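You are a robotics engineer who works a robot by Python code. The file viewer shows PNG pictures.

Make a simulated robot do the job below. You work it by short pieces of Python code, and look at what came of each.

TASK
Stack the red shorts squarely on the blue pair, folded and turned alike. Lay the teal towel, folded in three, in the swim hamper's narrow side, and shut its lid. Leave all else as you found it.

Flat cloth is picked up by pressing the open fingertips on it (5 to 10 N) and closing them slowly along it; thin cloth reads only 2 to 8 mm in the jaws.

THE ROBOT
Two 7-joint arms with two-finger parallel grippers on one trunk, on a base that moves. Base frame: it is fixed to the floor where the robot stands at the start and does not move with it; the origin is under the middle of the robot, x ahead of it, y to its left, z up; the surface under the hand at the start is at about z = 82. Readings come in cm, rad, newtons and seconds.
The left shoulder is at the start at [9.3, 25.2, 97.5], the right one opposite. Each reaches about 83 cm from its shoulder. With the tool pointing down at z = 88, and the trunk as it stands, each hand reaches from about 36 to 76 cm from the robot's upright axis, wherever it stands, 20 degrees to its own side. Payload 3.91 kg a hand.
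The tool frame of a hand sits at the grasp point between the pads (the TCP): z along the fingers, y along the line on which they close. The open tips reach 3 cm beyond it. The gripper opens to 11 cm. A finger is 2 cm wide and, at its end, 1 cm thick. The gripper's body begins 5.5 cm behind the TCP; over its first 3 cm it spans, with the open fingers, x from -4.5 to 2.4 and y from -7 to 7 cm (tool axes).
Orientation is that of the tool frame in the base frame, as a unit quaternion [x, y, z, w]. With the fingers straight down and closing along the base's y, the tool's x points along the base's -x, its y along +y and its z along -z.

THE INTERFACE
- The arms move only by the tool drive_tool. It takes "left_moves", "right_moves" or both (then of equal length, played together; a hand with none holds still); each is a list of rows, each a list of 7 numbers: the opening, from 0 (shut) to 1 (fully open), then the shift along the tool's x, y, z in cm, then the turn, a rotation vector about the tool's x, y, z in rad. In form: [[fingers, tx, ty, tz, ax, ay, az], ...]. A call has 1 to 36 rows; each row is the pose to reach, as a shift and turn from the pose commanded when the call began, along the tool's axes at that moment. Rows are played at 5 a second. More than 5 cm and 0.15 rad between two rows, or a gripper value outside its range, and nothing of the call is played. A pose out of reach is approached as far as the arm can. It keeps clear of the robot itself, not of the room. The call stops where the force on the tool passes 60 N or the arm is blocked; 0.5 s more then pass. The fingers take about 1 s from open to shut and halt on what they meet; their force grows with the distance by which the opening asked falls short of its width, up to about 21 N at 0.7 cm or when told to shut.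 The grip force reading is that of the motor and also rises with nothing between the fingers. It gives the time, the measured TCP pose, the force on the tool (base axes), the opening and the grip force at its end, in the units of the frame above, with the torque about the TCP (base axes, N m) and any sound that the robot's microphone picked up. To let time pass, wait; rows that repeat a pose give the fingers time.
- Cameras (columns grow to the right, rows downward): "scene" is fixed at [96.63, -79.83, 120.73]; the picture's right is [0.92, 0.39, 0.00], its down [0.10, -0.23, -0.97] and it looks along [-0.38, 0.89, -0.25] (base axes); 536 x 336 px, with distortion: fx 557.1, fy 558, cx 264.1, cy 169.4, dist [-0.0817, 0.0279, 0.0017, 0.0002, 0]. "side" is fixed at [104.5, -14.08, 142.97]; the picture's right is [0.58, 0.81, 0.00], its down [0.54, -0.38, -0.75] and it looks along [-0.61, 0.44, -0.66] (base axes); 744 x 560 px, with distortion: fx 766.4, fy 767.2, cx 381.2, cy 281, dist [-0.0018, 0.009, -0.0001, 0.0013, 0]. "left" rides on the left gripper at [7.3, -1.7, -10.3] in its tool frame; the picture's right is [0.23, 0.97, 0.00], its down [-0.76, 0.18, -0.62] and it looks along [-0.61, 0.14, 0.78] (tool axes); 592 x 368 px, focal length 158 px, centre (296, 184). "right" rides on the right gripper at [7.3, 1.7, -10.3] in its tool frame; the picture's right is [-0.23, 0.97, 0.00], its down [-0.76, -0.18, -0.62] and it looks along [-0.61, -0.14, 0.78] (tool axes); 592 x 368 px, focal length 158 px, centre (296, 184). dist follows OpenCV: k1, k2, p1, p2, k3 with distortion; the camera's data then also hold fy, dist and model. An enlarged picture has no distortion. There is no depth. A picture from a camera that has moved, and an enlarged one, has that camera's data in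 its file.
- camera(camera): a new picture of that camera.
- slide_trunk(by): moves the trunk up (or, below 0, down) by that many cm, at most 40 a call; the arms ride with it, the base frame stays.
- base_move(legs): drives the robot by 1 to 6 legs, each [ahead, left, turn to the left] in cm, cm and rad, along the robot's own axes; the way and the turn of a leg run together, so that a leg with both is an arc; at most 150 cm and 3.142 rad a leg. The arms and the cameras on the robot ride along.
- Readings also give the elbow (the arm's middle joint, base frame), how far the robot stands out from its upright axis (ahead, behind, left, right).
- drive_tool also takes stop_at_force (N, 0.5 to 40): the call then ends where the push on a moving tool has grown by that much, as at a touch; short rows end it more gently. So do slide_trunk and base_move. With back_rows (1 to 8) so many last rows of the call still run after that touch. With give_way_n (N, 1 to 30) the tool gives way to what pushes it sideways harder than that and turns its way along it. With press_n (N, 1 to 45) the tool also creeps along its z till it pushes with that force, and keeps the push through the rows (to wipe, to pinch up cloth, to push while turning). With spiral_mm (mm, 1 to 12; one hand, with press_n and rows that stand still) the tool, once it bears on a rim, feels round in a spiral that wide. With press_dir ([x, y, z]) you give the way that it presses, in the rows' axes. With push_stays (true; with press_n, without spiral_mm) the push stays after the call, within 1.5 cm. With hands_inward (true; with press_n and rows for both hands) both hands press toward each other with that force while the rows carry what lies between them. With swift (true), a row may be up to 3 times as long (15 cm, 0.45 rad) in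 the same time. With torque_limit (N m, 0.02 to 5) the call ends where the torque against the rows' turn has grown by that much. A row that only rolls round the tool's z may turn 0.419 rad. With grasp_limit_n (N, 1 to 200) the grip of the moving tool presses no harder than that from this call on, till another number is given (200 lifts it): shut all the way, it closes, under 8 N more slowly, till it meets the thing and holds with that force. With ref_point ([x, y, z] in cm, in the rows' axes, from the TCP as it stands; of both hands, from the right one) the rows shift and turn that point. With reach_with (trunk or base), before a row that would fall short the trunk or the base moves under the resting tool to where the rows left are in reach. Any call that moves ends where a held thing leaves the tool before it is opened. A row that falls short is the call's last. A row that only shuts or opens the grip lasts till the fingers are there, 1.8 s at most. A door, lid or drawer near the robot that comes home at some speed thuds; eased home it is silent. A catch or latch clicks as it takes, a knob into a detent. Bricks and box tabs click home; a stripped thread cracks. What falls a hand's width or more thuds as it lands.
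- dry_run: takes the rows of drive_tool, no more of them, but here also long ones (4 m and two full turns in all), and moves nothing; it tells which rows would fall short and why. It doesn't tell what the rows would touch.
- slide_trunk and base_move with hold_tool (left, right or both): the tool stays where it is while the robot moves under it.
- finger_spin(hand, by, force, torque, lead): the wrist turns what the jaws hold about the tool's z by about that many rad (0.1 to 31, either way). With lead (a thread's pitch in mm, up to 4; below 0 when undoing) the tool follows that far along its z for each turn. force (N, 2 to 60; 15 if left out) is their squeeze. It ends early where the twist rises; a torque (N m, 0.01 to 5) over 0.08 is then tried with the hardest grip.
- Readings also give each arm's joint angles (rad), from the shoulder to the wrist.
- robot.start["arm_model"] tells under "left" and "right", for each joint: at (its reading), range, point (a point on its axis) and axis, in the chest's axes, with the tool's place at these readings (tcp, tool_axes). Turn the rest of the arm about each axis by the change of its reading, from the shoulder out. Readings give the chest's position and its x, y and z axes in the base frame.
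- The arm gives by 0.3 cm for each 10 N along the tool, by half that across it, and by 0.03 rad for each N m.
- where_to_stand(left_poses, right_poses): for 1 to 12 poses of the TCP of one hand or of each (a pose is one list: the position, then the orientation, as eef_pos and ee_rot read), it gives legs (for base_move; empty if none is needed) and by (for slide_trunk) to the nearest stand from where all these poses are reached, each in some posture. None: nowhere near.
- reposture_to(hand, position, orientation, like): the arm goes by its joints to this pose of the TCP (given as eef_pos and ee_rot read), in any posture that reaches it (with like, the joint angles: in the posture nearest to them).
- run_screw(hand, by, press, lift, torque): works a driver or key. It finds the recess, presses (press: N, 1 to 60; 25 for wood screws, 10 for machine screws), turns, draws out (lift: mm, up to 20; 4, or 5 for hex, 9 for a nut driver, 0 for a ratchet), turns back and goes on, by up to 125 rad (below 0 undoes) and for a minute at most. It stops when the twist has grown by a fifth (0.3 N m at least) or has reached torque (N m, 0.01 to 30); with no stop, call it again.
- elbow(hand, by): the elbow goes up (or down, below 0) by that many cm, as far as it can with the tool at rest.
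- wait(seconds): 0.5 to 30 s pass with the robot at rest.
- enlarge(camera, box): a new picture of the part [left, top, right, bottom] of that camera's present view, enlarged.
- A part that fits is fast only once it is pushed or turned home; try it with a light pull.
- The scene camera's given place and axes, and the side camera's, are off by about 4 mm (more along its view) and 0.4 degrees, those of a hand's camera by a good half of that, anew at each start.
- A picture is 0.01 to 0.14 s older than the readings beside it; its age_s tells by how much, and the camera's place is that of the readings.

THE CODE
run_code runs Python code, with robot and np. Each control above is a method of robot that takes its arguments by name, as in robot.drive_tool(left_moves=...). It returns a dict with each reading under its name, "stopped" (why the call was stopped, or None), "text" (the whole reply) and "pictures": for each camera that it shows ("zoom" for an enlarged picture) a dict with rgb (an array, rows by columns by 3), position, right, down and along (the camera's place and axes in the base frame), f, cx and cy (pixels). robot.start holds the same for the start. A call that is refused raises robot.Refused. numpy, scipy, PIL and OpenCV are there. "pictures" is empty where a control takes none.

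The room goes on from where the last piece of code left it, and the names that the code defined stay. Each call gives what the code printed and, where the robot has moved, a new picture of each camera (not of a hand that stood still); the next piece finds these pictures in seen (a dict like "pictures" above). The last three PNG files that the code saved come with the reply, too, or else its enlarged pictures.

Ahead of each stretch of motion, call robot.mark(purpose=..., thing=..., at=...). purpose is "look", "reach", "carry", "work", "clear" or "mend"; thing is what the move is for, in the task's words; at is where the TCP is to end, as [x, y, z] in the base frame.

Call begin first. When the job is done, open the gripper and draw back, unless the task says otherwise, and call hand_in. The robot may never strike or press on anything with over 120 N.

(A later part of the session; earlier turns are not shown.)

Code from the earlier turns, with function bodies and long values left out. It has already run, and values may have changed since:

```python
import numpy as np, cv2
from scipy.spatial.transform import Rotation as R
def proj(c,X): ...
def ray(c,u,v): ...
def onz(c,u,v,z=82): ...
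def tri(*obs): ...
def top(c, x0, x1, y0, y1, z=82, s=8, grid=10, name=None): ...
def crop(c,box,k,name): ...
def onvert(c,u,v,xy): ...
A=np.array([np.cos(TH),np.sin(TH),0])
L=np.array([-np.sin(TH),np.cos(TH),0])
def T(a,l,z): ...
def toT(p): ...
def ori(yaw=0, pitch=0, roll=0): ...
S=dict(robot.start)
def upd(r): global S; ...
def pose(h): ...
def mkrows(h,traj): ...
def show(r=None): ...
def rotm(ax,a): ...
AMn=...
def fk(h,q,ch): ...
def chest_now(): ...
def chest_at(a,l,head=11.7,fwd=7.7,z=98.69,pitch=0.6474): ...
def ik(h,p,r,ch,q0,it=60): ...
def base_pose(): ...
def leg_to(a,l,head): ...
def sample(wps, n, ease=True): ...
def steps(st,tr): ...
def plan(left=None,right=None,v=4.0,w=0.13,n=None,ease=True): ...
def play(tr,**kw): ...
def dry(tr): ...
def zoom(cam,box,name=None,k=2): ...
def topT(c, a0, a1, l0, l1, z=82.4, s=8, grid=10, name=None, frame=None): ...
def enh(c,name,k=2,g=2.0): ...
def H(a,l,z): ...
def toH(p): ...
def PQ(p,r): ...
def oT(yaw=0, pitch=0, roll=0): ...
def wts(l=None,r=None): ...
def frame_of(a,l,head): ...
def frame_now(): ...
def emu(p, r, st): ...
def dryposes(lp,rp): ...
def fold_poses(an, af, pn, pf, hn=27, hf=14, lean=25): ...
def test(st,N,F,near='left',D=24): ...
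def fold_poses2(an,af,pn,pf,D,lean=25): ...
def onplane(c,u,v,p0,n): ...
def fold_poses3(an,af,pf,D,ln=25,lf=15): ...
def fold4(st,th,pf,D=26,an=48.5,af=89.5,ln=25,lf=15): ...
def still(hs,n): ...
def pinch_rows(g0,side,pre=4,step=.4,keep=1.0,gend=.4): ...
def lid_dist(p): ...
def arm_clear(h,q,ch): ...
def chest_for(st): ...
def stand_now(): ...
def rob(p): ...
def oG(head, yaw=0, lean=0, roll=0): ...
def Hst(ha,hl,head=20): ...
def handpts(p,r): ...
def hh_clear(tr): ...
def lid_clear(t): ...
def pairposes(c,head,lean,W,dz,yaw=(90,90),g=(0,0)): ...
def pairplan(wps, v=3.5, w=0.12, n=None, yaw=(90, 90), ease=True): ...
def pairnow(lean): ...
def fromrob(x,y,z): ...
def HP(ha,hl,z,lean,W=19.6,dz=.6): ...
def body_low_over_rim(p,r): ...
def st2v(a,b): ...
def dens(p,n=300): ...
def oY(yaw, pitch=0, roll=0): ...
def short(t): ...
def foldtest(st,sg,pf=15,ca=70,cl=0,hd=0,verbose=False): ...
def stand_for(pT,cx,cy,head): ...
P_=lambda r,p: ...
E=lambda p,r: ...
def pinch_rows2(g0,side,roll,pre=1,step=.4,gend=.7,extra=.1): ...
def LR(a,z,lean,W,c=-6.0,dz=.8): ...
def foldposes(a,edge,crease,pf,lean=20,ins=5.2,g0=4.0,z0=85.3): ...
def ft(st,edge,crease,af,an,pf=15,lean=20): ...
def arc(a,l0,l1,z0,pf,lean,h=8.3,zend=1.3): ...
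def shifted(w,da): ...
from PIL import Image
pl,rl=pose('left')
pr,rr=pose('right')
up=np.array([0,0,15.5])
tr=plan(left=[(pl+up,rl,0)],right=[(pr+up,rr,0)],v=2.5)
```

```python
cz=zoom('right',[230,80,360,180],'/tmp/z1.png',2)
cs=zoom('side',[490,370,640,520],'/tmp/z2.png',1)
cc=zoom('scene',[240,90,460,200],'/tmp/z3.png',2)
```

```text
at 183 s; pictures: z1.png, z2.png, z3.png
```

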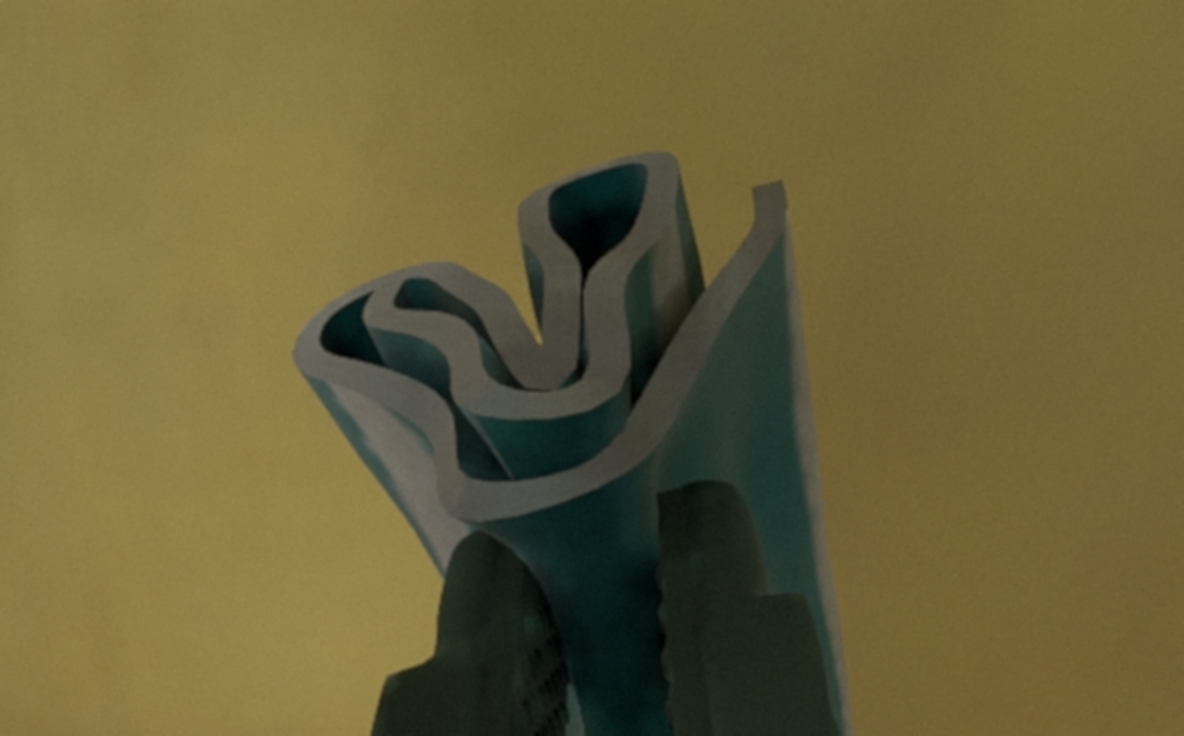

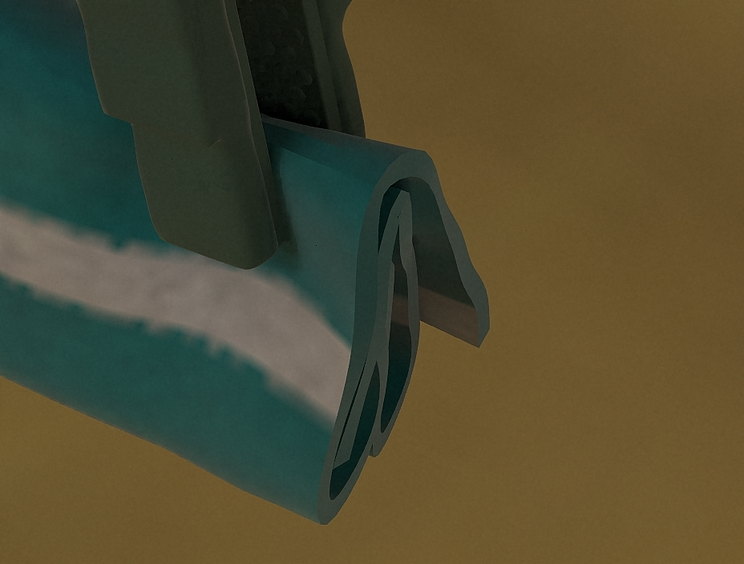

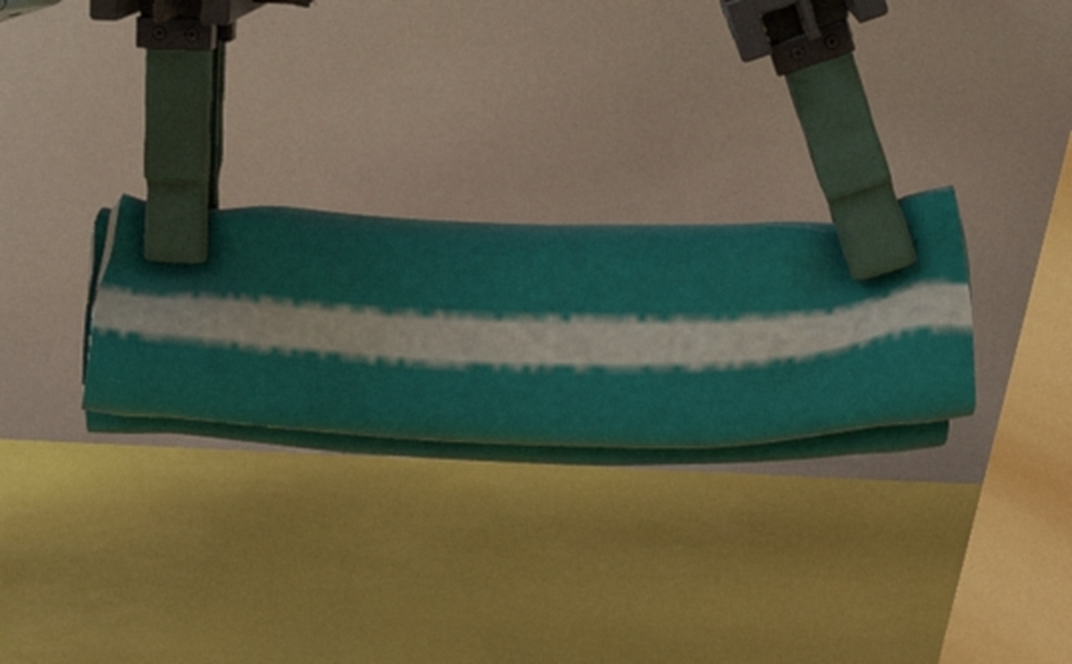

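```python
def carried(p,st):
    p1,r1=frame_of(*st); p0,r0=frame_now(); q=r1*r0.inv()
    return p1+q.apply(np.asarray(p)-p0)
pl,rl=pose('left'); pr,rr=pose('right')
ch=chest_now()
pts={}
for h in ('left','right'):
    P,Rm,jp,_=fk(h,S[h+'_joint angles'],ch)
    pts[h+'_arm']=[jp[3]+(jp[5]-jp[3])*t for t in np.linspace(0,1,7)]
    pts[h+'_hand']=list(handpts(*pose(h)))
pts['towel']=[T(89.5,-6.4,105),T(89.5,-6.4,98),T(89.5,-9,98),T(89.5,-3,98)]
def along(sts):
    out={k:1e9 for k in pts}
    for s0,s1 in zip(sts[:-1],sts[1:]):
        for t in np.linspace(0,1,25):
            st=np.array(s0)*(1-t)+np.array(s1)*t
            for k in pts: out[k]=min(out[k],min(lid_dist(carried(p,st)) for p in pts[k]))
    return {k:round(v,1) for k,v in out.items()}
for mid in [(17,-35,-23),(18,-33,-25),(16,-33,-22),(17,-33,-25)]:
  for end in [(28.5,-88,-18),(28.5,-90,-15)]:
    print(mid,end,along([stand_now(),mid,end]))
for end in [(28.5,-88,-18),(28.5,-90,-15),(28.5,-92,-15)]:
    print(end,toH(carried(pl,end)),toH(carried(pr,end)))
    c=chest_for(end)
    for h,p,o in (('left',H(28.7,-49.5,86.4),oY(20,20)),('right',H(6.5,-49.5,87),oY(20,0))):
        q,e,jp=ik(h,p,o,c,S[h+'_joint angles'])
        print('  ',h,q.round(2),round(e,2),'sh',toT(jp[1]),'elb',toH(jp[3]),'wr',toH(jp[5]),'d',round(float(np.linalg.norm(jp[5]-jp[1])),1))
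print(AMn['left']['rng'].round(2).tolist(),AMn['right']['rng'].round(2).tolist())
print(S['stands out'])
```

```text
(17, -35, -23) (28.5, -88, -18) {'left_arm': 17.2, 'left_hand': 8.6, 'right_arm': 33.6, 'right_hand': 28.4, 'towel': 3.8}
(17, -35, -23) (28.5, -90, -15) {'left_arm': 18.0, 'left_hand': 8.6, 'right_arm': 33.6, 'right_hand': 28.3, 'towel': 3.7}
(18, -33, -25) (28.5, -88, -18) {'left_arm': 16.6, 'left_hand': 7.9, 'right_arm': 33.6, 'right_hand': 27.6, 'towel': 3.1}
(18, -33, -25) (28.5, -90, -15) {'left_arm': 17.2, 'left_hand': 7.9, 'right_arm': 33.6, 'right_hand': 27.6, 'towel': 3.0}
(16, -33, -22) (28.5, -88, -18) {'left_arm': 17.4, 'left_hand': 8.8, 'right_arm': 33.6, 'right_hand': 28.6, 'towel': 4.0}
(16, -33, -22) (28.5, -90, -15) {'left_arm': 18.3, 'left_hand': 8.7, 'right_arm': 33.6, 'right_hand': 28.6, 'towel': 3.9}
(17, -33, -25) (28.5, -88, -18) {'left_arm': 16.9, 'left_hand': 8.8, 'right_arm': 33.6, 'right_hand': 28.4, 'towel': 3.8}
(17, -33, -25) (28.5, -90, -15) {'left_arm': 17.6, 'left_hand': 8.7, 'right_arm': 33.6, 'right_hand': 28.3, 'towel': 3.8}
(28.5, -88, -18) [ 22.92 -40.66 106.73] [  1.21 -35.41 107.28]
   left [ 1.89  0.26 -1.86  1.15 -1.89  1.27 -1.48] 0.0 sh [ 41.42 -65.44 117.34] elb [ 18.55 -20.33 113.66] wr [ 22.2  -49.5  104.26] d 57.0
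   right [ 1.77  0.19 -1.66  1.56  1.38 -1.44  0.72] 0.0 sh [  26.01 -113.42  117.34] elb [-18.21 -67.43 110.54] wr [  6.5 -49.5 106. ] d 49.8
(28.5, -90, -15) [ 23.16 -39.71 106.73] [  1.2  -35.6  107.28]
   left [ 1.88  0.23 -1.85  1.13 -1.89  1.26 -1.52] 0.0 sh [ 40.22 -66.79 117.34] elb [ 17.31 -20.47 113.55] wr [ 22.2  -49.5  104.26] d 57.3
   right [ 1.77  0.21 -1.66  1.59  1.37 -1.44  0.79] 0.0 sh [  27.34 -115.52  117.34] elb [-16.95 -69.07 110.48] wr [  6.5  -49.51 106.  ] d 49.1
(28.5, -92, -15) [ 22.48 -41.59 106.73] [  0.52 -37.48 107.28]
   left [ 1.89  0.29 -1.86  1.19 -1.9   1.25 -1.51] 0.0 sh [ 40.22 -68.79 117.34] elb [ 17.49 -20.52 113.8 ] wr [ 22.2  -49.5  104.26] d 56.3
   right [ 1.77  0.16 -1.67  1.56  1.37 -1.44  0.81] 0.0 sh [  27.34 -117.52  117.34] elb [-16.49 -69.61 110.47] wr [  6.5  -49.51 106.  ] d 49.7
[[-1.15, 2.97], [-0.4, 2.57], [-2.57, 2.57], [0.03, 2.51], [-2.86, 2.86], [-2.01, 2.01], [-3.0, 3.0]] [[-1.15, 2.97], [-0.4, 2.57], [-2.57, 2.57], [0.03, 2.51], [-2.86, 2.86], [-2.01, 2.01], [-3.0, 3.0]]
[57.0, 28.0, 49.0, 31.0]
at 183 s; pictures: none, as the robot has not moved
```

```python
for mid in [(15,-35,-23),(15,-40,-22),(16,-42,-22),(14,-38,-22)]:
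  for end in [(28.5,-91,-16)]:
    print(mid,end,along([stand_now(),mid]),along([mid,end]))
def leg_between(s0,s1):
    p0=T(s0[0],s0[1],0); p1=T(s1[0],s1[1],0); h=np.radians(11.7+s0[2]); d=(p1-p0)[:2]; c,s=np.cos(h),np.sin(h)
    d=np.array([c*d[0]+s*d[1],-s*d[0]+c*d[1]]); w=np.radians(s1[2]-s0[2])
    if abs(w)>1e-4:
        V=np.array([[np.sin(w),-(1-np.cos(w))],[1-np.cos(w),np.sin(w)]])/w; d=np.linalg.solve(V,d)
    return [float(d[0]),float(d[1]),float(w)]
print(leg_between(stand_now(),(15,-40,-22)),leg_to(15,-40,11.7-22),leg_between((15,-40,-22),(28.5,-91,-16)))
```

```text
(15, -35, -23) (28.5, -91, -16) {'left_arm': 22.0, 'left_hand': 12.7, 'right_arm': 33.6, 'right_hand': 31.2, 'towel': 7.9} {'left_arm': 18.6, 'left_hand': 10.3, 'right_arm': 36.1, 'right_hand': 30.0, 'towel': 5.3}
(15, -40, -22) (28.5, -91, -16) {'left_arm': 20.8, 'left_hand': 11.3, 'right_arm': 33.6, 'right_hand': 30.0, 'towel': 6.5} {'left_arm': 19.0, 'left_hand': 11.2, 'right_arm': 37.0, 'right_hand': 30.8, 'towel': 6.2}
(16, -42, -22) (28.5, -91, -16) {'left_arm': 19.5, 'left_hand': 9.9, 'right_arm': 33.6, 'right_hand': 28.9, 'towel': 5.1} {'left_arm': 18.8, 'left_hand': 10.9, 'right_arm': 36.7, 'right_hand': 30.5, 'towel': 5.9}
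(14, -38, -22) (28.5, -91, -16) {'left_arm': 22.0, 'left_hand': 12.9, 'right_arm': 33.6, 'right_hand': 31.2, 'towel': 8.0} {'left_arm': 19.1, 'left_hand': 11.5, 'right_arm': 37.3, 'right_hand': 31.1, 'towel': 6.5}
[3.5673484133353397, -42.07052719238702, 0.052231087044584054] [3.565358602706205, -42.07151702635752, 0.05223108704458407] [29.381900165632153, -43.846309048577844, 0.10471975511965978]
at 183 s; pictures: none, as the robot has not moved
```

```python
robot.mark(purpose="carry",thing="teal towel",at=[float(x) for x in H(6.5,-49.5,87.3)])
legs=[leg_between(stand_now(),(15,-40,-22)),leg_between((15,-40,-22),(28.5,-91,-16))]
r=robot.base_move(legs=legs); upd(r); show(r)
print(stand_now(),toH(pose('left')[0]),toH(pose('right')[0]))
```

```text
t 195.6 stopped stopped in leg 2: the robot was blocked (the scanner: something stands in the base's way); the commanded pose is now the measured one base [44.48, -79.7, -0.078] chest [48.01, -80.03, 118.11]
  left [99.74, -66.49, 106.64] T [ 84.18 -85.33 106.64] F [-1.1, 0.8, -0.4] gap 1.4 gf 17.4 q [2.255, 0.613, -1.723, 1.799, -1.693, 1.548, -1.531] elb [81.01, -40.69, 125.01]
  right [78.72, -74.02, 107.22] T [ 62.07 -88.45 107.22] F [0.3, 0.1, -0.4] gap 1.39 gf 19.2 q [2.086, -0.021, -1.401, 1.775, 1.726, -1.719, 1.388] elb [81.0, -104.3, 121.61]
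(np.float64(27.39), np.float64(-87.06), np.float64(-16.16907080202042)) [ 22.51 -38.22 106.64] [  0.67 -33.58 107.22]
at 196 s; pictures: scene, right, left, side
```

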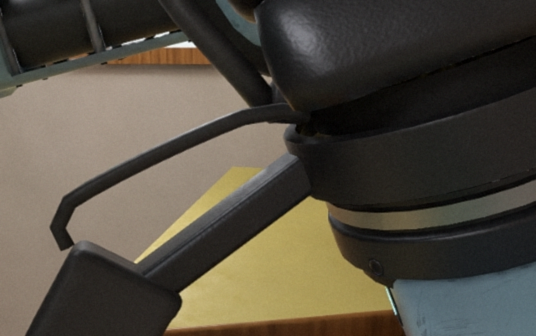

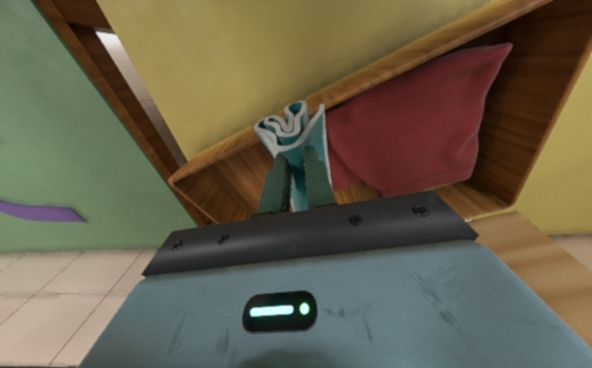

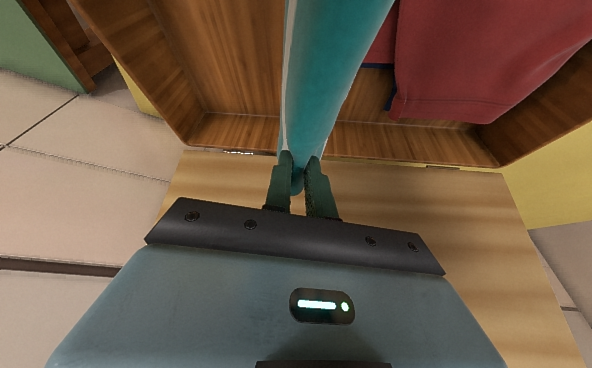

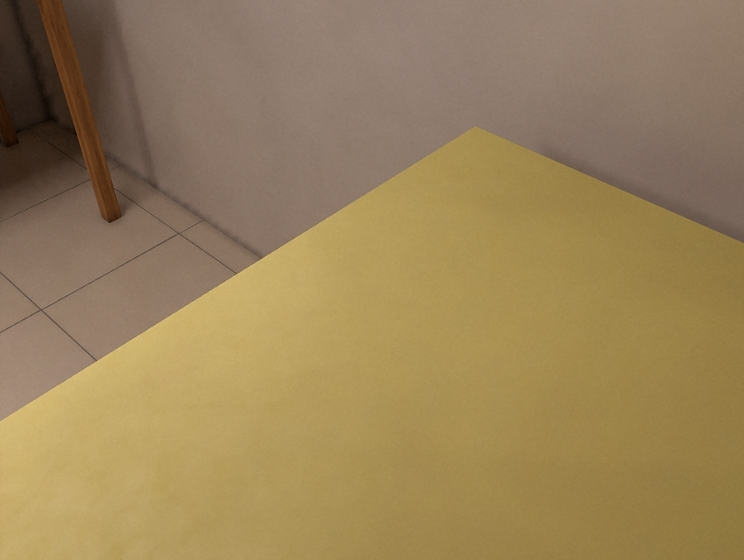

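```python
def drawH(c,name,k=2,extra=[]):
    im=cv2.resize(np.clip((c['rgb']/255.)**0.75*1.25*255,0,255).astype(np.uint8),None,fx=k,fy=k,interpolation=cv2.INTER_CUBIC)
    def line(p,q,col):
        P=np.array([np.array(p)*(1-t)+np.array(q)*t for t in np.linspace(0,1,30)])
        W=np.array([H(*x) for x in P]); uv=proj(c,W)
        for u in uv:
            if np.all(np.isfinite(u)) and abs(u).max()<3000: cv2.circle(im,(int((u[0]+.5)*k),int((u[1]+.5)*k)),1,col,-1)
    for z,col,b in ((93.2,(0,255,255),(1,34.3,-.7,-60.5)),(83.2,(0,255,0),(1,34.3,-38.5,-60.5))):
        cs=[(b[0],b[2],z),(b[1],b[2],z),(b[1],b[3],z),(b[0],b[3],z)]
        for i in range(4): line(cs[i],cs[(i+1)%4],col)
    line((1,-38,89.1),(34.3,-38,89.1),(255,255,0))
    for p,q in extra: line(p,q,(255,0,255))
    Image.fromarray(im).save(name)
drawH(seen['left'],'/tmp/l.png'); drawH(seen['right'],'/tmp/r.png')
lp=[(H(28.7,-49.5,z),oY(20,20)) for z in (106.5,96,86.2)]+[(H(28.7,-53,90),oY(20,20))]
rp=[(H(6.5,-49.5,z+.6),oY(20,0)) for z in (106.5,96,86.2)]+[(H(6.5,-53,90.6),oY(20,0))]
print(dryposes(lp,rp))
c=chest_now()
for h,(p,o) in (('left',lp[0]),('left',lp[2]),('left',lp[3]),('right',rp[0]),('right',rp[2])):
    q,e,jp=ik(h,p,o,c,S[h+'_joint angles'])
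    print('  ',h,q.round(2),round(e,2),'elb',toH(jp[3]),'wr',toH(jp[5]),'d',round(float(np.linalg.norm(jp[5]-jp[1])),1))
```

```text
every row is in reach
   left [ 2.18  0.22 -1.73  1.08 -1.68  1.54 -1.66] 0.0 elb [ 16.5  -19.17 123.76] wr [ 22.2  -49.5  124.36] d 58.0
   left [ 1.87  0.17 -1.84  1.   -1.87  1.25 -1.57] 0.01 elb [ 16.07 -20.58 112.98] wr [ 22.19 -49.49 104.06] d 59.1
   left [ 1.9   0.05 -1.81  0.81 -1.81  1.3  -1.66] 0.0 elb [ 13.89 -23.97 114.31] wr [ 22.2  -53.   107.86] d 61.2
   right [ 2.05  0.23 -1.4   1.57  1.64 -1.75  0.72] 0.0 elb [-18.15 -67.15 120.3 ] wr [  6.5  -49.51 126.1 ] d 49.6
   right [ 1.77  0.23 -1.66  1.54  1.38 -1.44  0.7 ] 0.0 elb [-18.62 -66.81 110.49] wr [  6.5 -49.5 105.8] d 50.2
at 196 s; pictures: scene, side, l.png, r.png
```

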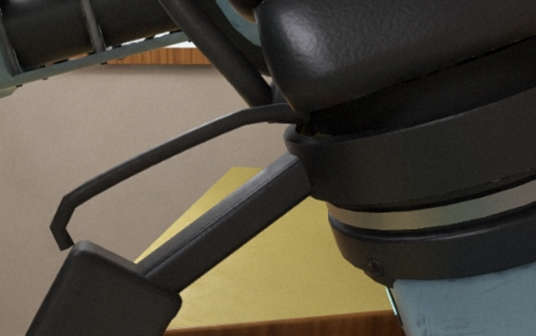

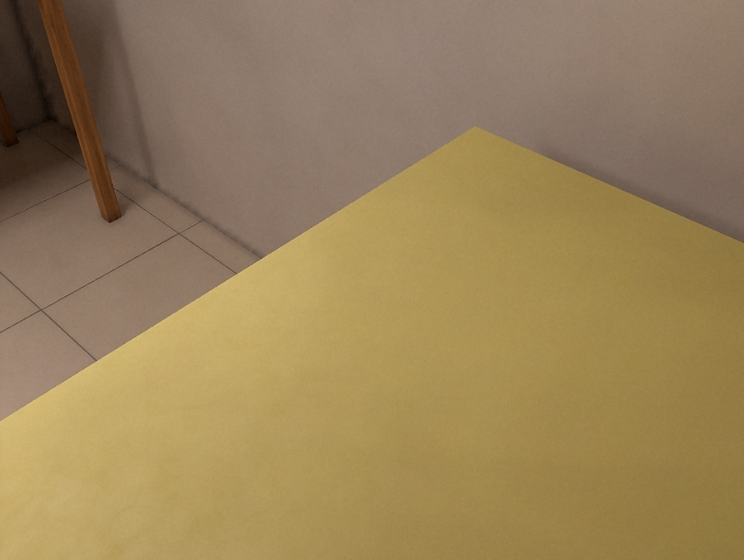

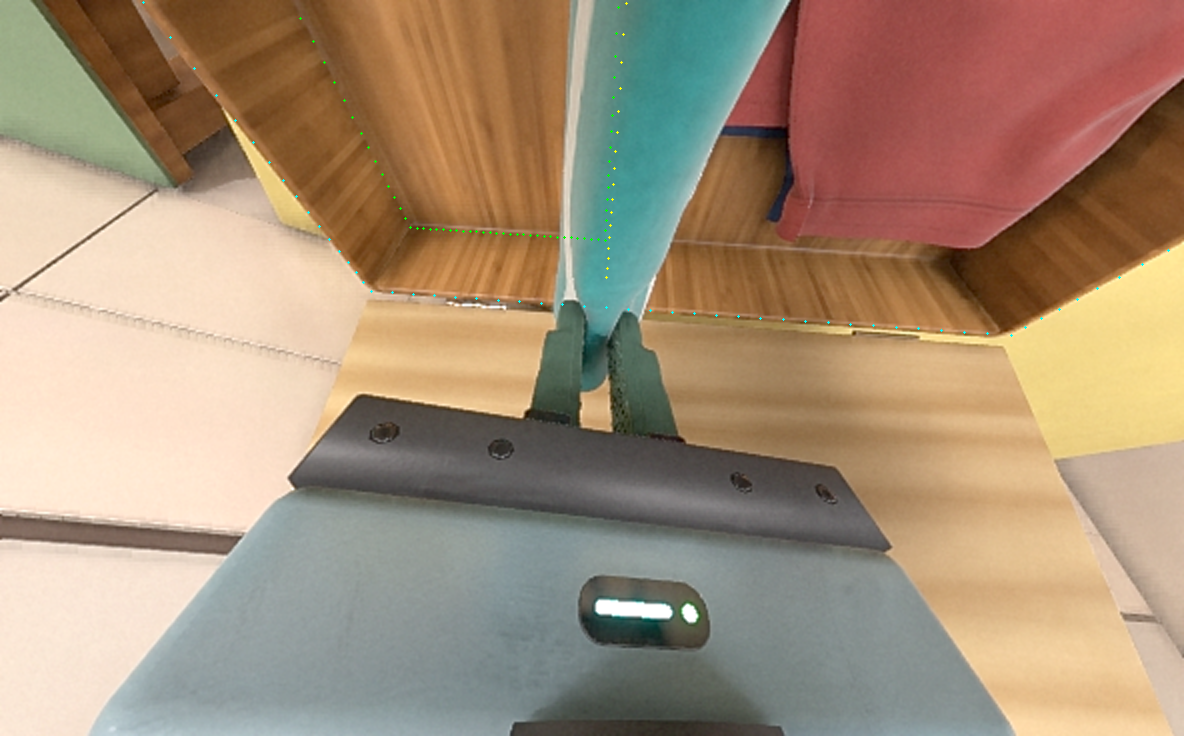

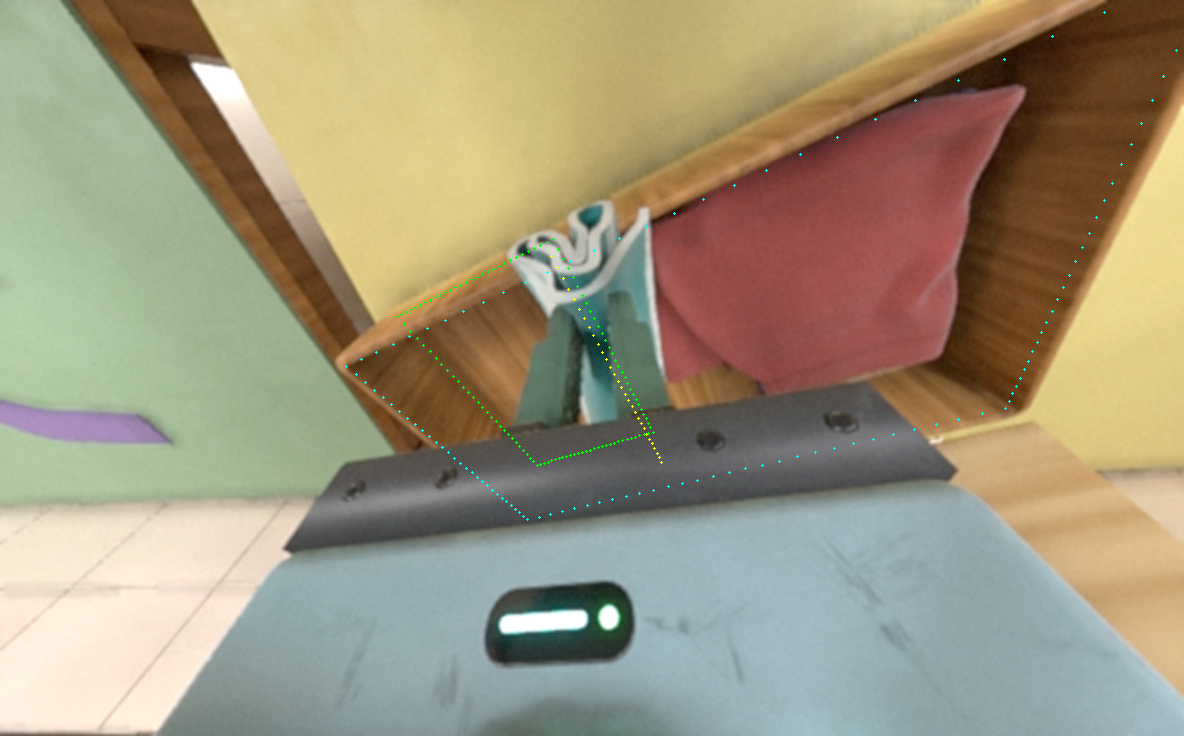

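```python
for nm,(u,v),l in [('R tip',(175,262),-7.4),('L tip',(880,275),-7.6),('near right half',(85,408),-8.5),('near left half',(88,430),-5.5),('mid right',(600,446),-8),('mid left',(600,464),-6),('far right',(973,413),-8.5),('far left',(947,441),-6),('crest near',(122,195),-6.3),('crest mid',(600,225),-6.3),('crest far',(952,186),-6.4)]:
    print(nm,toT(onplane(cc,u/2,v/2,T(0,l,0),L)))
print('tri far right',[toT(x) if i==0 else x for i,x in enumerate(tri((cc,973/2,413/2),(cs,325,522)))])
print('tri far left',[toT(x) if i==0 else x for i,x in enumerate(tri((cc,947/2,441/2),(cs,376,456)))])
print('tri far crest',[toT(x) if i==0 else x for i,x in enumerate(tri((cc,952/2,186/2),(cs,425,152)))])
print('far flap',toT(onplane(cs,481,347,T(88.3,0,0),A)))
for nm,(u,v) in [('right fold',(295,350)),('right fold2',(450,263)),('left loop',(660,153)),('left loop2',(520,205)),('flap',(768,185)),('crest',(470,518)),('inner crest',(540,345))]:
    print(nm,[toT(onplane(cz,u/2,v/2,T(a,0,0),A)) for a in (59.5,60.5)])
```

```text
R tip [ 62.52  -7.4  104.03]
L tip [ 86.08  -7.6  104.47]
near right half [59.55 -8.5  98.95]
near left half [59.02 -5.5  97.41]
mid right [77.29 -8.   98.34]
mid left [77.29 -6.   97.19]
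far right [ 89.25  -8.5  100.17]
far left [88.78 -6.   98.58]
crest near [ 60.43  -6.3  106.14]
crest mid [ 76.93  -6.3  105.62]
crest far [ 88.26  -6.4  107.3 ]
tri far right [array([ 89.24,  -7.92, 100.07]), [0.09, 0.09]]
tri far left [array([88.78, -5.15, 98.42]), [0.11, 0.11]]
tri far crest [array([ 88.34,  -5.73, 107.2 ]), [0.01, 0.01]]
far flap [88.3  -0.18 96.23]
right fold [array([ 59.5 ,  -9.37, 102.65]), array([ 60.5 , -10.66,  98.84])]
right fold2 [array([ 59.5 ,  -7.59, 100.16]), array([60.5 , -8.42, 95.72])]
left loop [array([59.5 , -4.42, 96.35]), array([60.5 , -4.45, 90.93])]
left loop2 [array([59.5 , -6.72, 97.57]), array([60.5 , -7.34, 92.47])]
flap [array([ 59.5 ,  -3.05, 100.22]), array([60.5 , -2.73, 95.8 ])]
crest [array([ 59.5 ,  -6.41, 108.78]), array([ 60.5 ,  -6.95, 106.54])]
inner crest [array([ 59.5 ,  -6.02, 104.75]), array([ 60.5 ,  -6.46, 101.48])]
at 196 s; pictures: none, as the robot has not moved
```

```python
oL=oY(20,20); oR=oY(20,0)
AL,AR=28.5,6.2
tr=plan(left=[(H(AL-.6,-46.5,105.6),oY(18.5,20),0),(H(AL,-48,102),oL,0),(H(AL,-48,92.4),oL,0)],
        right=[(H(AR-.6,-45.9,106.6),oY(18.5,0),0),(H(AR,-48,103.2),oR,0),(H(AR,-48,93.8),oR,0)],v=2.6,w=.08)
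print(len(tr['left']))
for a,b in zip(tr['left'],tr['right']): print(toH(a[0]),toH(b[0]),round(float(np.linalg.norm(a[0]-b[0])),2))
print(dry(tr)[:300],lid_clear(tr['left']))
```

```text
14
[ 23.27 -39.29 106.63] [  1.24 -34.89 107.22] 22.47
[ 24.22 -40.64 106.59] [  1.96 -36.57 107.2 ] 22.63
[ 25.25 -42.16 106.49] [  2.77 -38.48 107.17] 22.79
[ 26.27 -43.69 106.32] [  3.59 -40.48 107.1 ] 22.92
[ 27.16 -45.12 106.04] [  4.37 -42.45 106.98] 22.96
[ 27.82 -46.34 105.67] [  5.06 -44.3  106.82] 22.88
[ 28.28 -47.42 104.34] [  5.62 -45.95 106.59] 22.83
[ 28.5  -48.   102.01] [  6.08 -47.55 104.8 ] 22.6
[ 28.5  -48.   100.03] [  6.2  -48.   102.45] 22.43
[ 28.5  -48.    98.11] [  6.2  -48.   100.36] 22.41
[ 28.5  -48.    96.32] [  6.2  -48.    98.36] 22.39
[ 28.5  -48.    94.73] [  6.2  -48.    96.53] 22.37
[ 28.5  -48.    93.39] [  6.2  -48.    94.98] 22.36
[ 28.5 -48.   92.4] [  6.2 -48.   93.8] 22.34
every row is in reach 6.173240640052842
at 196 s; pictures: scene, side
```

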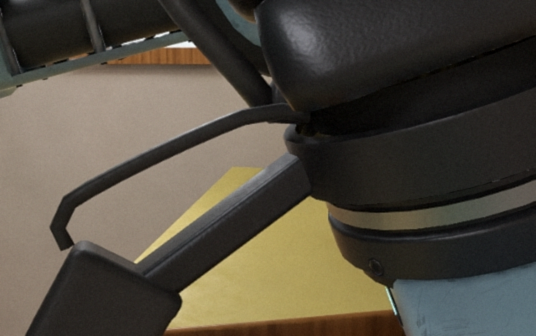

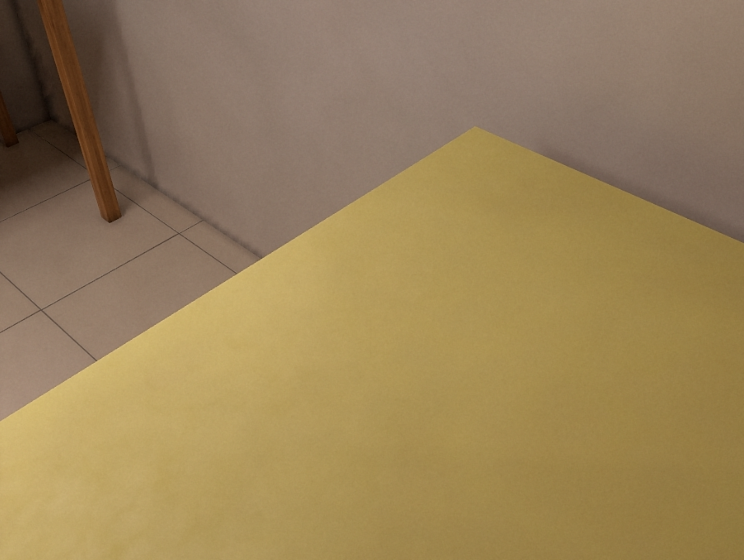

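```python
from scipy.interpolate import PchipInterpolator
def pair_state():
    a=toH(pose('left')[0]); b=toH(pose('right')[0]); m=(a+b)/2; d=a-b
    return np.array([m[0],m[1],b[2],np.degrees(np.arctan2(d[1],d[0])),a[2]-b[2],np.hypot(d[0],d[1])])
def pair_tr(wps,n,g=(0,0),ease=True,start=None):
    s0=pair_state() if start is None else np.array(start); W=np.array([s0]+[list(w)+[s0[5]]*(6-len(w)) for w in wps],float)
    seg=np.linalg.norm(np.diff(W[:,:3],axis=0),axis=1)+1e-3; s=np.r_[0,np.cumsum(seg)]/seg.sum()
    f=PchipInterpolator(s,W); u=np.arange(1,n+1)/n
    if ease: u=.5*u+.5*(3*u**2-2*u**3)
    rl0,rr0=pose('left')[1],pose('right')[1]
    eL=oY(20+s0[3],20).inv()*rl0; eR=oY(20+s0[3],0).inv()*rr0
    out={'left':[],'right':[]}
    for t in u:
        x=f(t); d=np.array([np.cos(np.radians(x[3])),np.sin(np.radians(x[3]))])*x[5]/2
        out['left'].append((H(x[0]+d[0],x[1]+d[1],x[2]+x[4]),oY(20+x[3],20)*R.from_rotvec(eL.as_rotvec()*(1-t)),g[0]))
        out['right'].append((H(x[0]-d[0],x[1]-d[1],x[2]),oY(20+x[3],0)*R.from_rotvec(eR.as_rotvec()*(1-t)),g[1]))
    return out
print(pair_state())
tr=pair_tr([(16.7,-45.5,106.8,-1.5,-.8),(17.35,-47.8,103.2,0,-1.2),(17.35,-47.8,93.8,0,-1.4)],15)
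for a,b in zip(tr['left'],tr['right']): print(toH(a[0]),toH(b[0]),round(float(np.linalg.norm(a[0]-b[0])),2))
d=dry(tr); print(d[:200])
if d.startswith('every row'):
    r=play(tr); print(pair_state())
    cz1=zoom('right',[200,60,390,200],'/tmp/z1.png',2)
    drawH(r['pictures']['left'] if 'left' in r['pictures'] else robot.camera(camera='left')['pictures']['left'],'/tmp/l.png')
```

```text
[ 11.59       -35.9        107.22       -11.9943892   -0.58
  22.32745395]
[ 23.23 -39.05 106.64] [  1.28 -34.92 107.22] 22.34
[ 24.08 -40.07 106.61] [  2.03 -36.56 107.21] 22.34
[ 25.01 -41.22 106.57] [  2.86 -38.39 107.18] 22.34
[ 25.92 -42.43 106.49] [  3.69 -40.3  107.13] 22.34
[ 26.75 -43.66 106.36] [  4.47 -42.17 107.04] 22.34
[ 27.44 -44.87 106.18] [  5.13 -43.93 106.93] 22.34
[ 27.95 -46.02 105.9 ] [  5.62 -45.51 106.72] 22.34
[ 28.35 -47.24 104.12] [  6.02 -47.1  105.15] 22.35
[ 28.51 -47.8  101.86] [  6.19 -47.8  103.07] 22.36
[ 28.51 -47.8   99.99] [  6.19 -47.8  101.26] 22.36
[ 28.51 -47.8   98.16] [  6.19 -47.8   99.48] 22.37
[ 28.51 -47.8   96.42] [  6.19 -47.8   97.79] 22.37
[ 28.51 -47.8   94.84] [  6.19 -47.8   96.23] 22.37
[ 28.51 -47.8   93.48] [  6.19 -47.8   94.88] 22.37
[ 28.51 -47.8   92.4 ] [  6.19 -47.8   93.8 ] 22.37
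every row is in reach
t 199.0 stopped None base [44.48, -79.7, -0.078] chest [48.0, -80.04, 118.17]
  left [109.83, -71.52, 92.35] T [ 93.04 -92.31  92.35] F [-1.5, 0.1, -0.1] gap 1.4 gf 16.8 q [1.972, 0.267, -1.813, 1.176, -1.833, 1.349, -1.531] elb [85.08, -51.7, 116.71]
  right [90.9, -83.25, 93.76] T [ 72.13 -99.95  93.76] F [1.0, 0.7, -0.4] gap 1.39 gf 18.8 q [1.843, 0.216, -1.552, 1.613, 1.447, -1.571, 0.759] elb [80.3, -112.21, 113.19]
   err left [-0.05 -0.03 -0.05] 0.001
   err right [ 0.02 -0.03 -0.04] 0.003
[ 17.325      -47.82        93.76         0.10291103  -1.41
  22.27003592]
at 199 s; pictures: scene, right, left, side, z1.png, l.png
```

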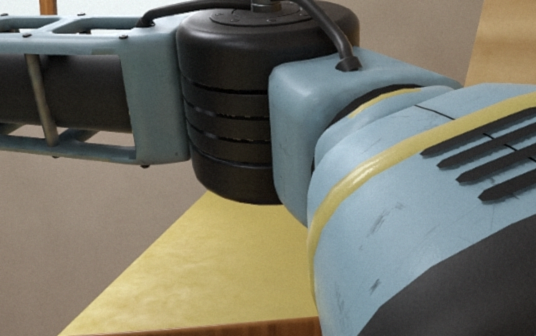

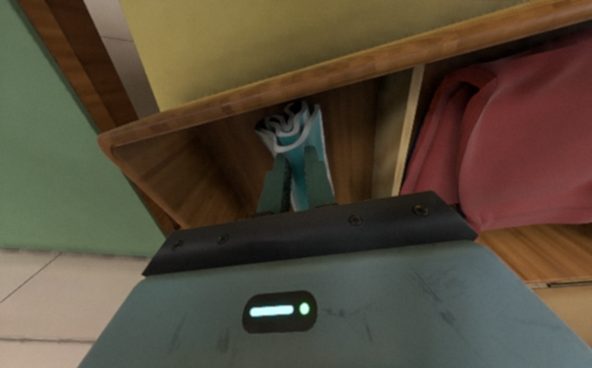

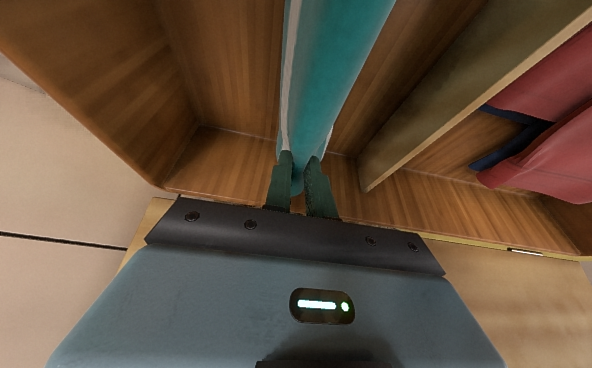

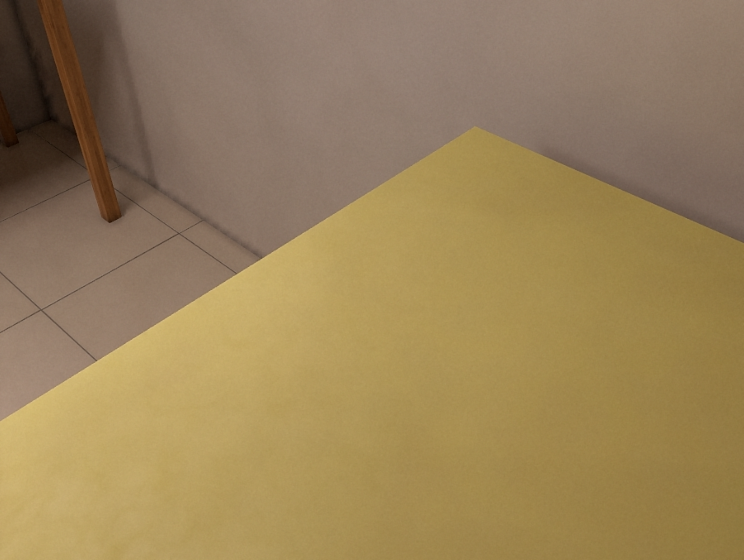

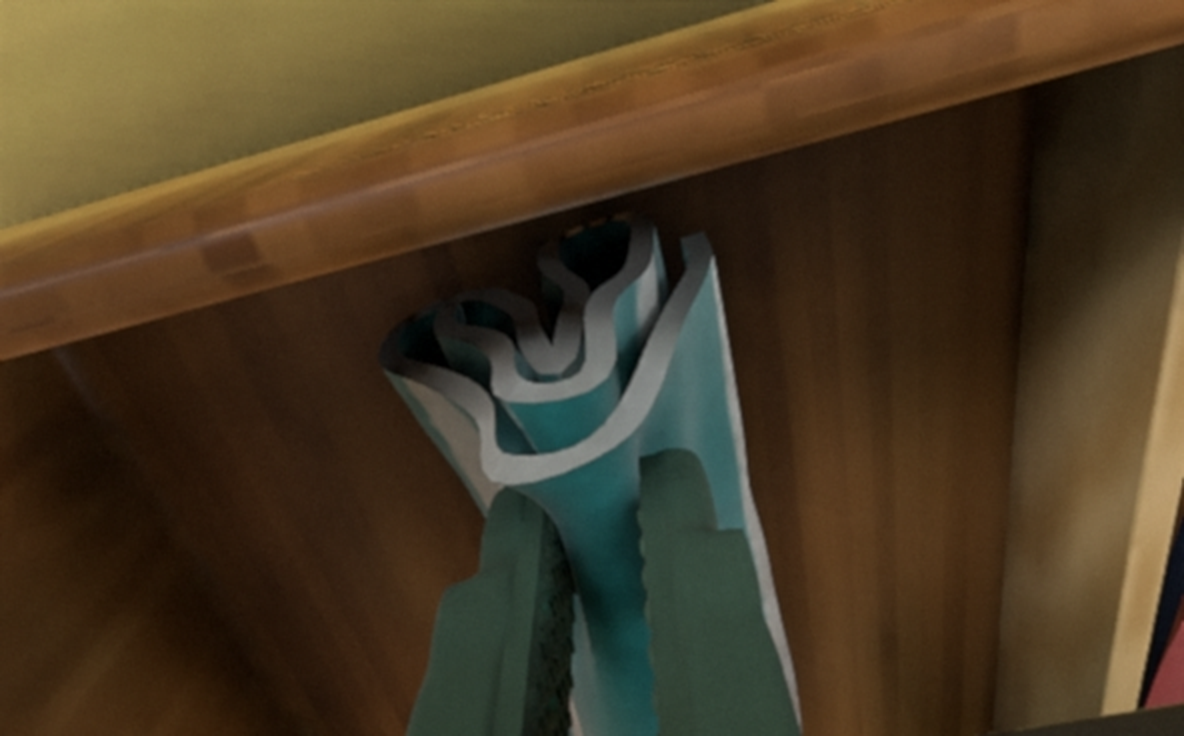

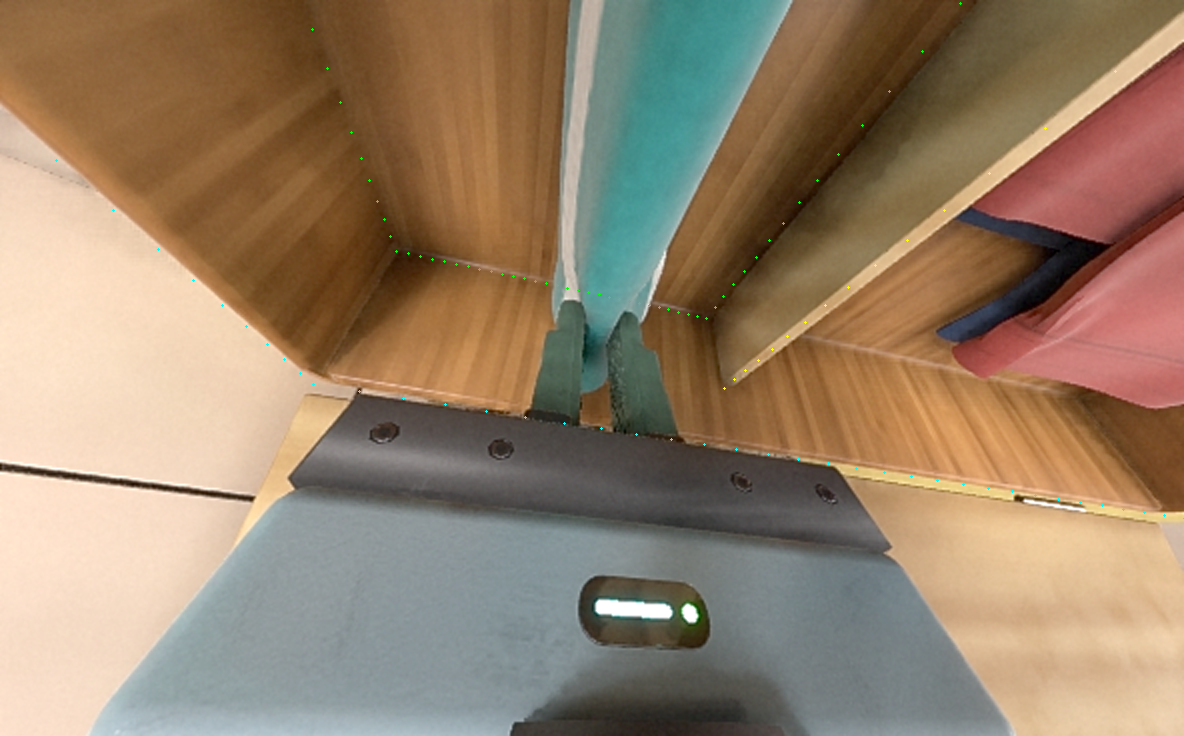

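```python
tr=pair_tr([(17.35,-48.4,93.0,0,-1.4),(17.35,-50.2,92.4,0,-1.4),(17.35,-52.2,91.8,0,-1.35)],6)
r=play(tr); print(pair_state())
def enhz(cam,box,name,k=2,gam=.6):
    c=robot.enlarge(camera=cam,box=box)['pictures']['zoom']
    im=np.clip((c['rgb']/255.)**gam*255,0,255).astype(np.uint8)
    Image.fromarray(im).resize((im.shape[1]*k,im.shape[0]*k),Image.LANCZOS).save(name); return c
cz2=enhz('right',[200,71,390,189],'/tmp/z1.png')
cl2=enhz('left',[130,0,470,211],'/tmp/z2.png')
```

```text
t 201.1 stopped None base [44.48, -79.7, -0.078] chest [47.98, -80.03, 118.17]
  left [112.13, -75.24, 90.53] T [ 94.54 -96.42  90.53] F [-1.3, 0.4, -0.3] gap 1.4 gf 17.3 q [1.915, 0.093, -1.805, 0.894, -1.822, 1.314, -1.627] elb [85.1, -57.48, 114.81]
  right [93.2, -86.91, 91.83] T [  73.64 -104.     91.83] F [0.8, 0.6, -0.2] gap 1.39 gf 18.6 q [1.813, 0.29, -1.56, 1.574, 1.421, -1.541, 0.654] elb [79.5, -114.5, 112.3]
   err left [-0.03  0.    0.08] 0.002
   err right [-0.02  0.04  0.03] 0.003
[ 1.73400000e+01 -5.21700000e+01  9.18300000e+01 -5.15249677e-02
 -1.30000000e+00  2.22400090e+01]
at 201 s; pictures: scene, right, left, side, z1.png, z2.png
```

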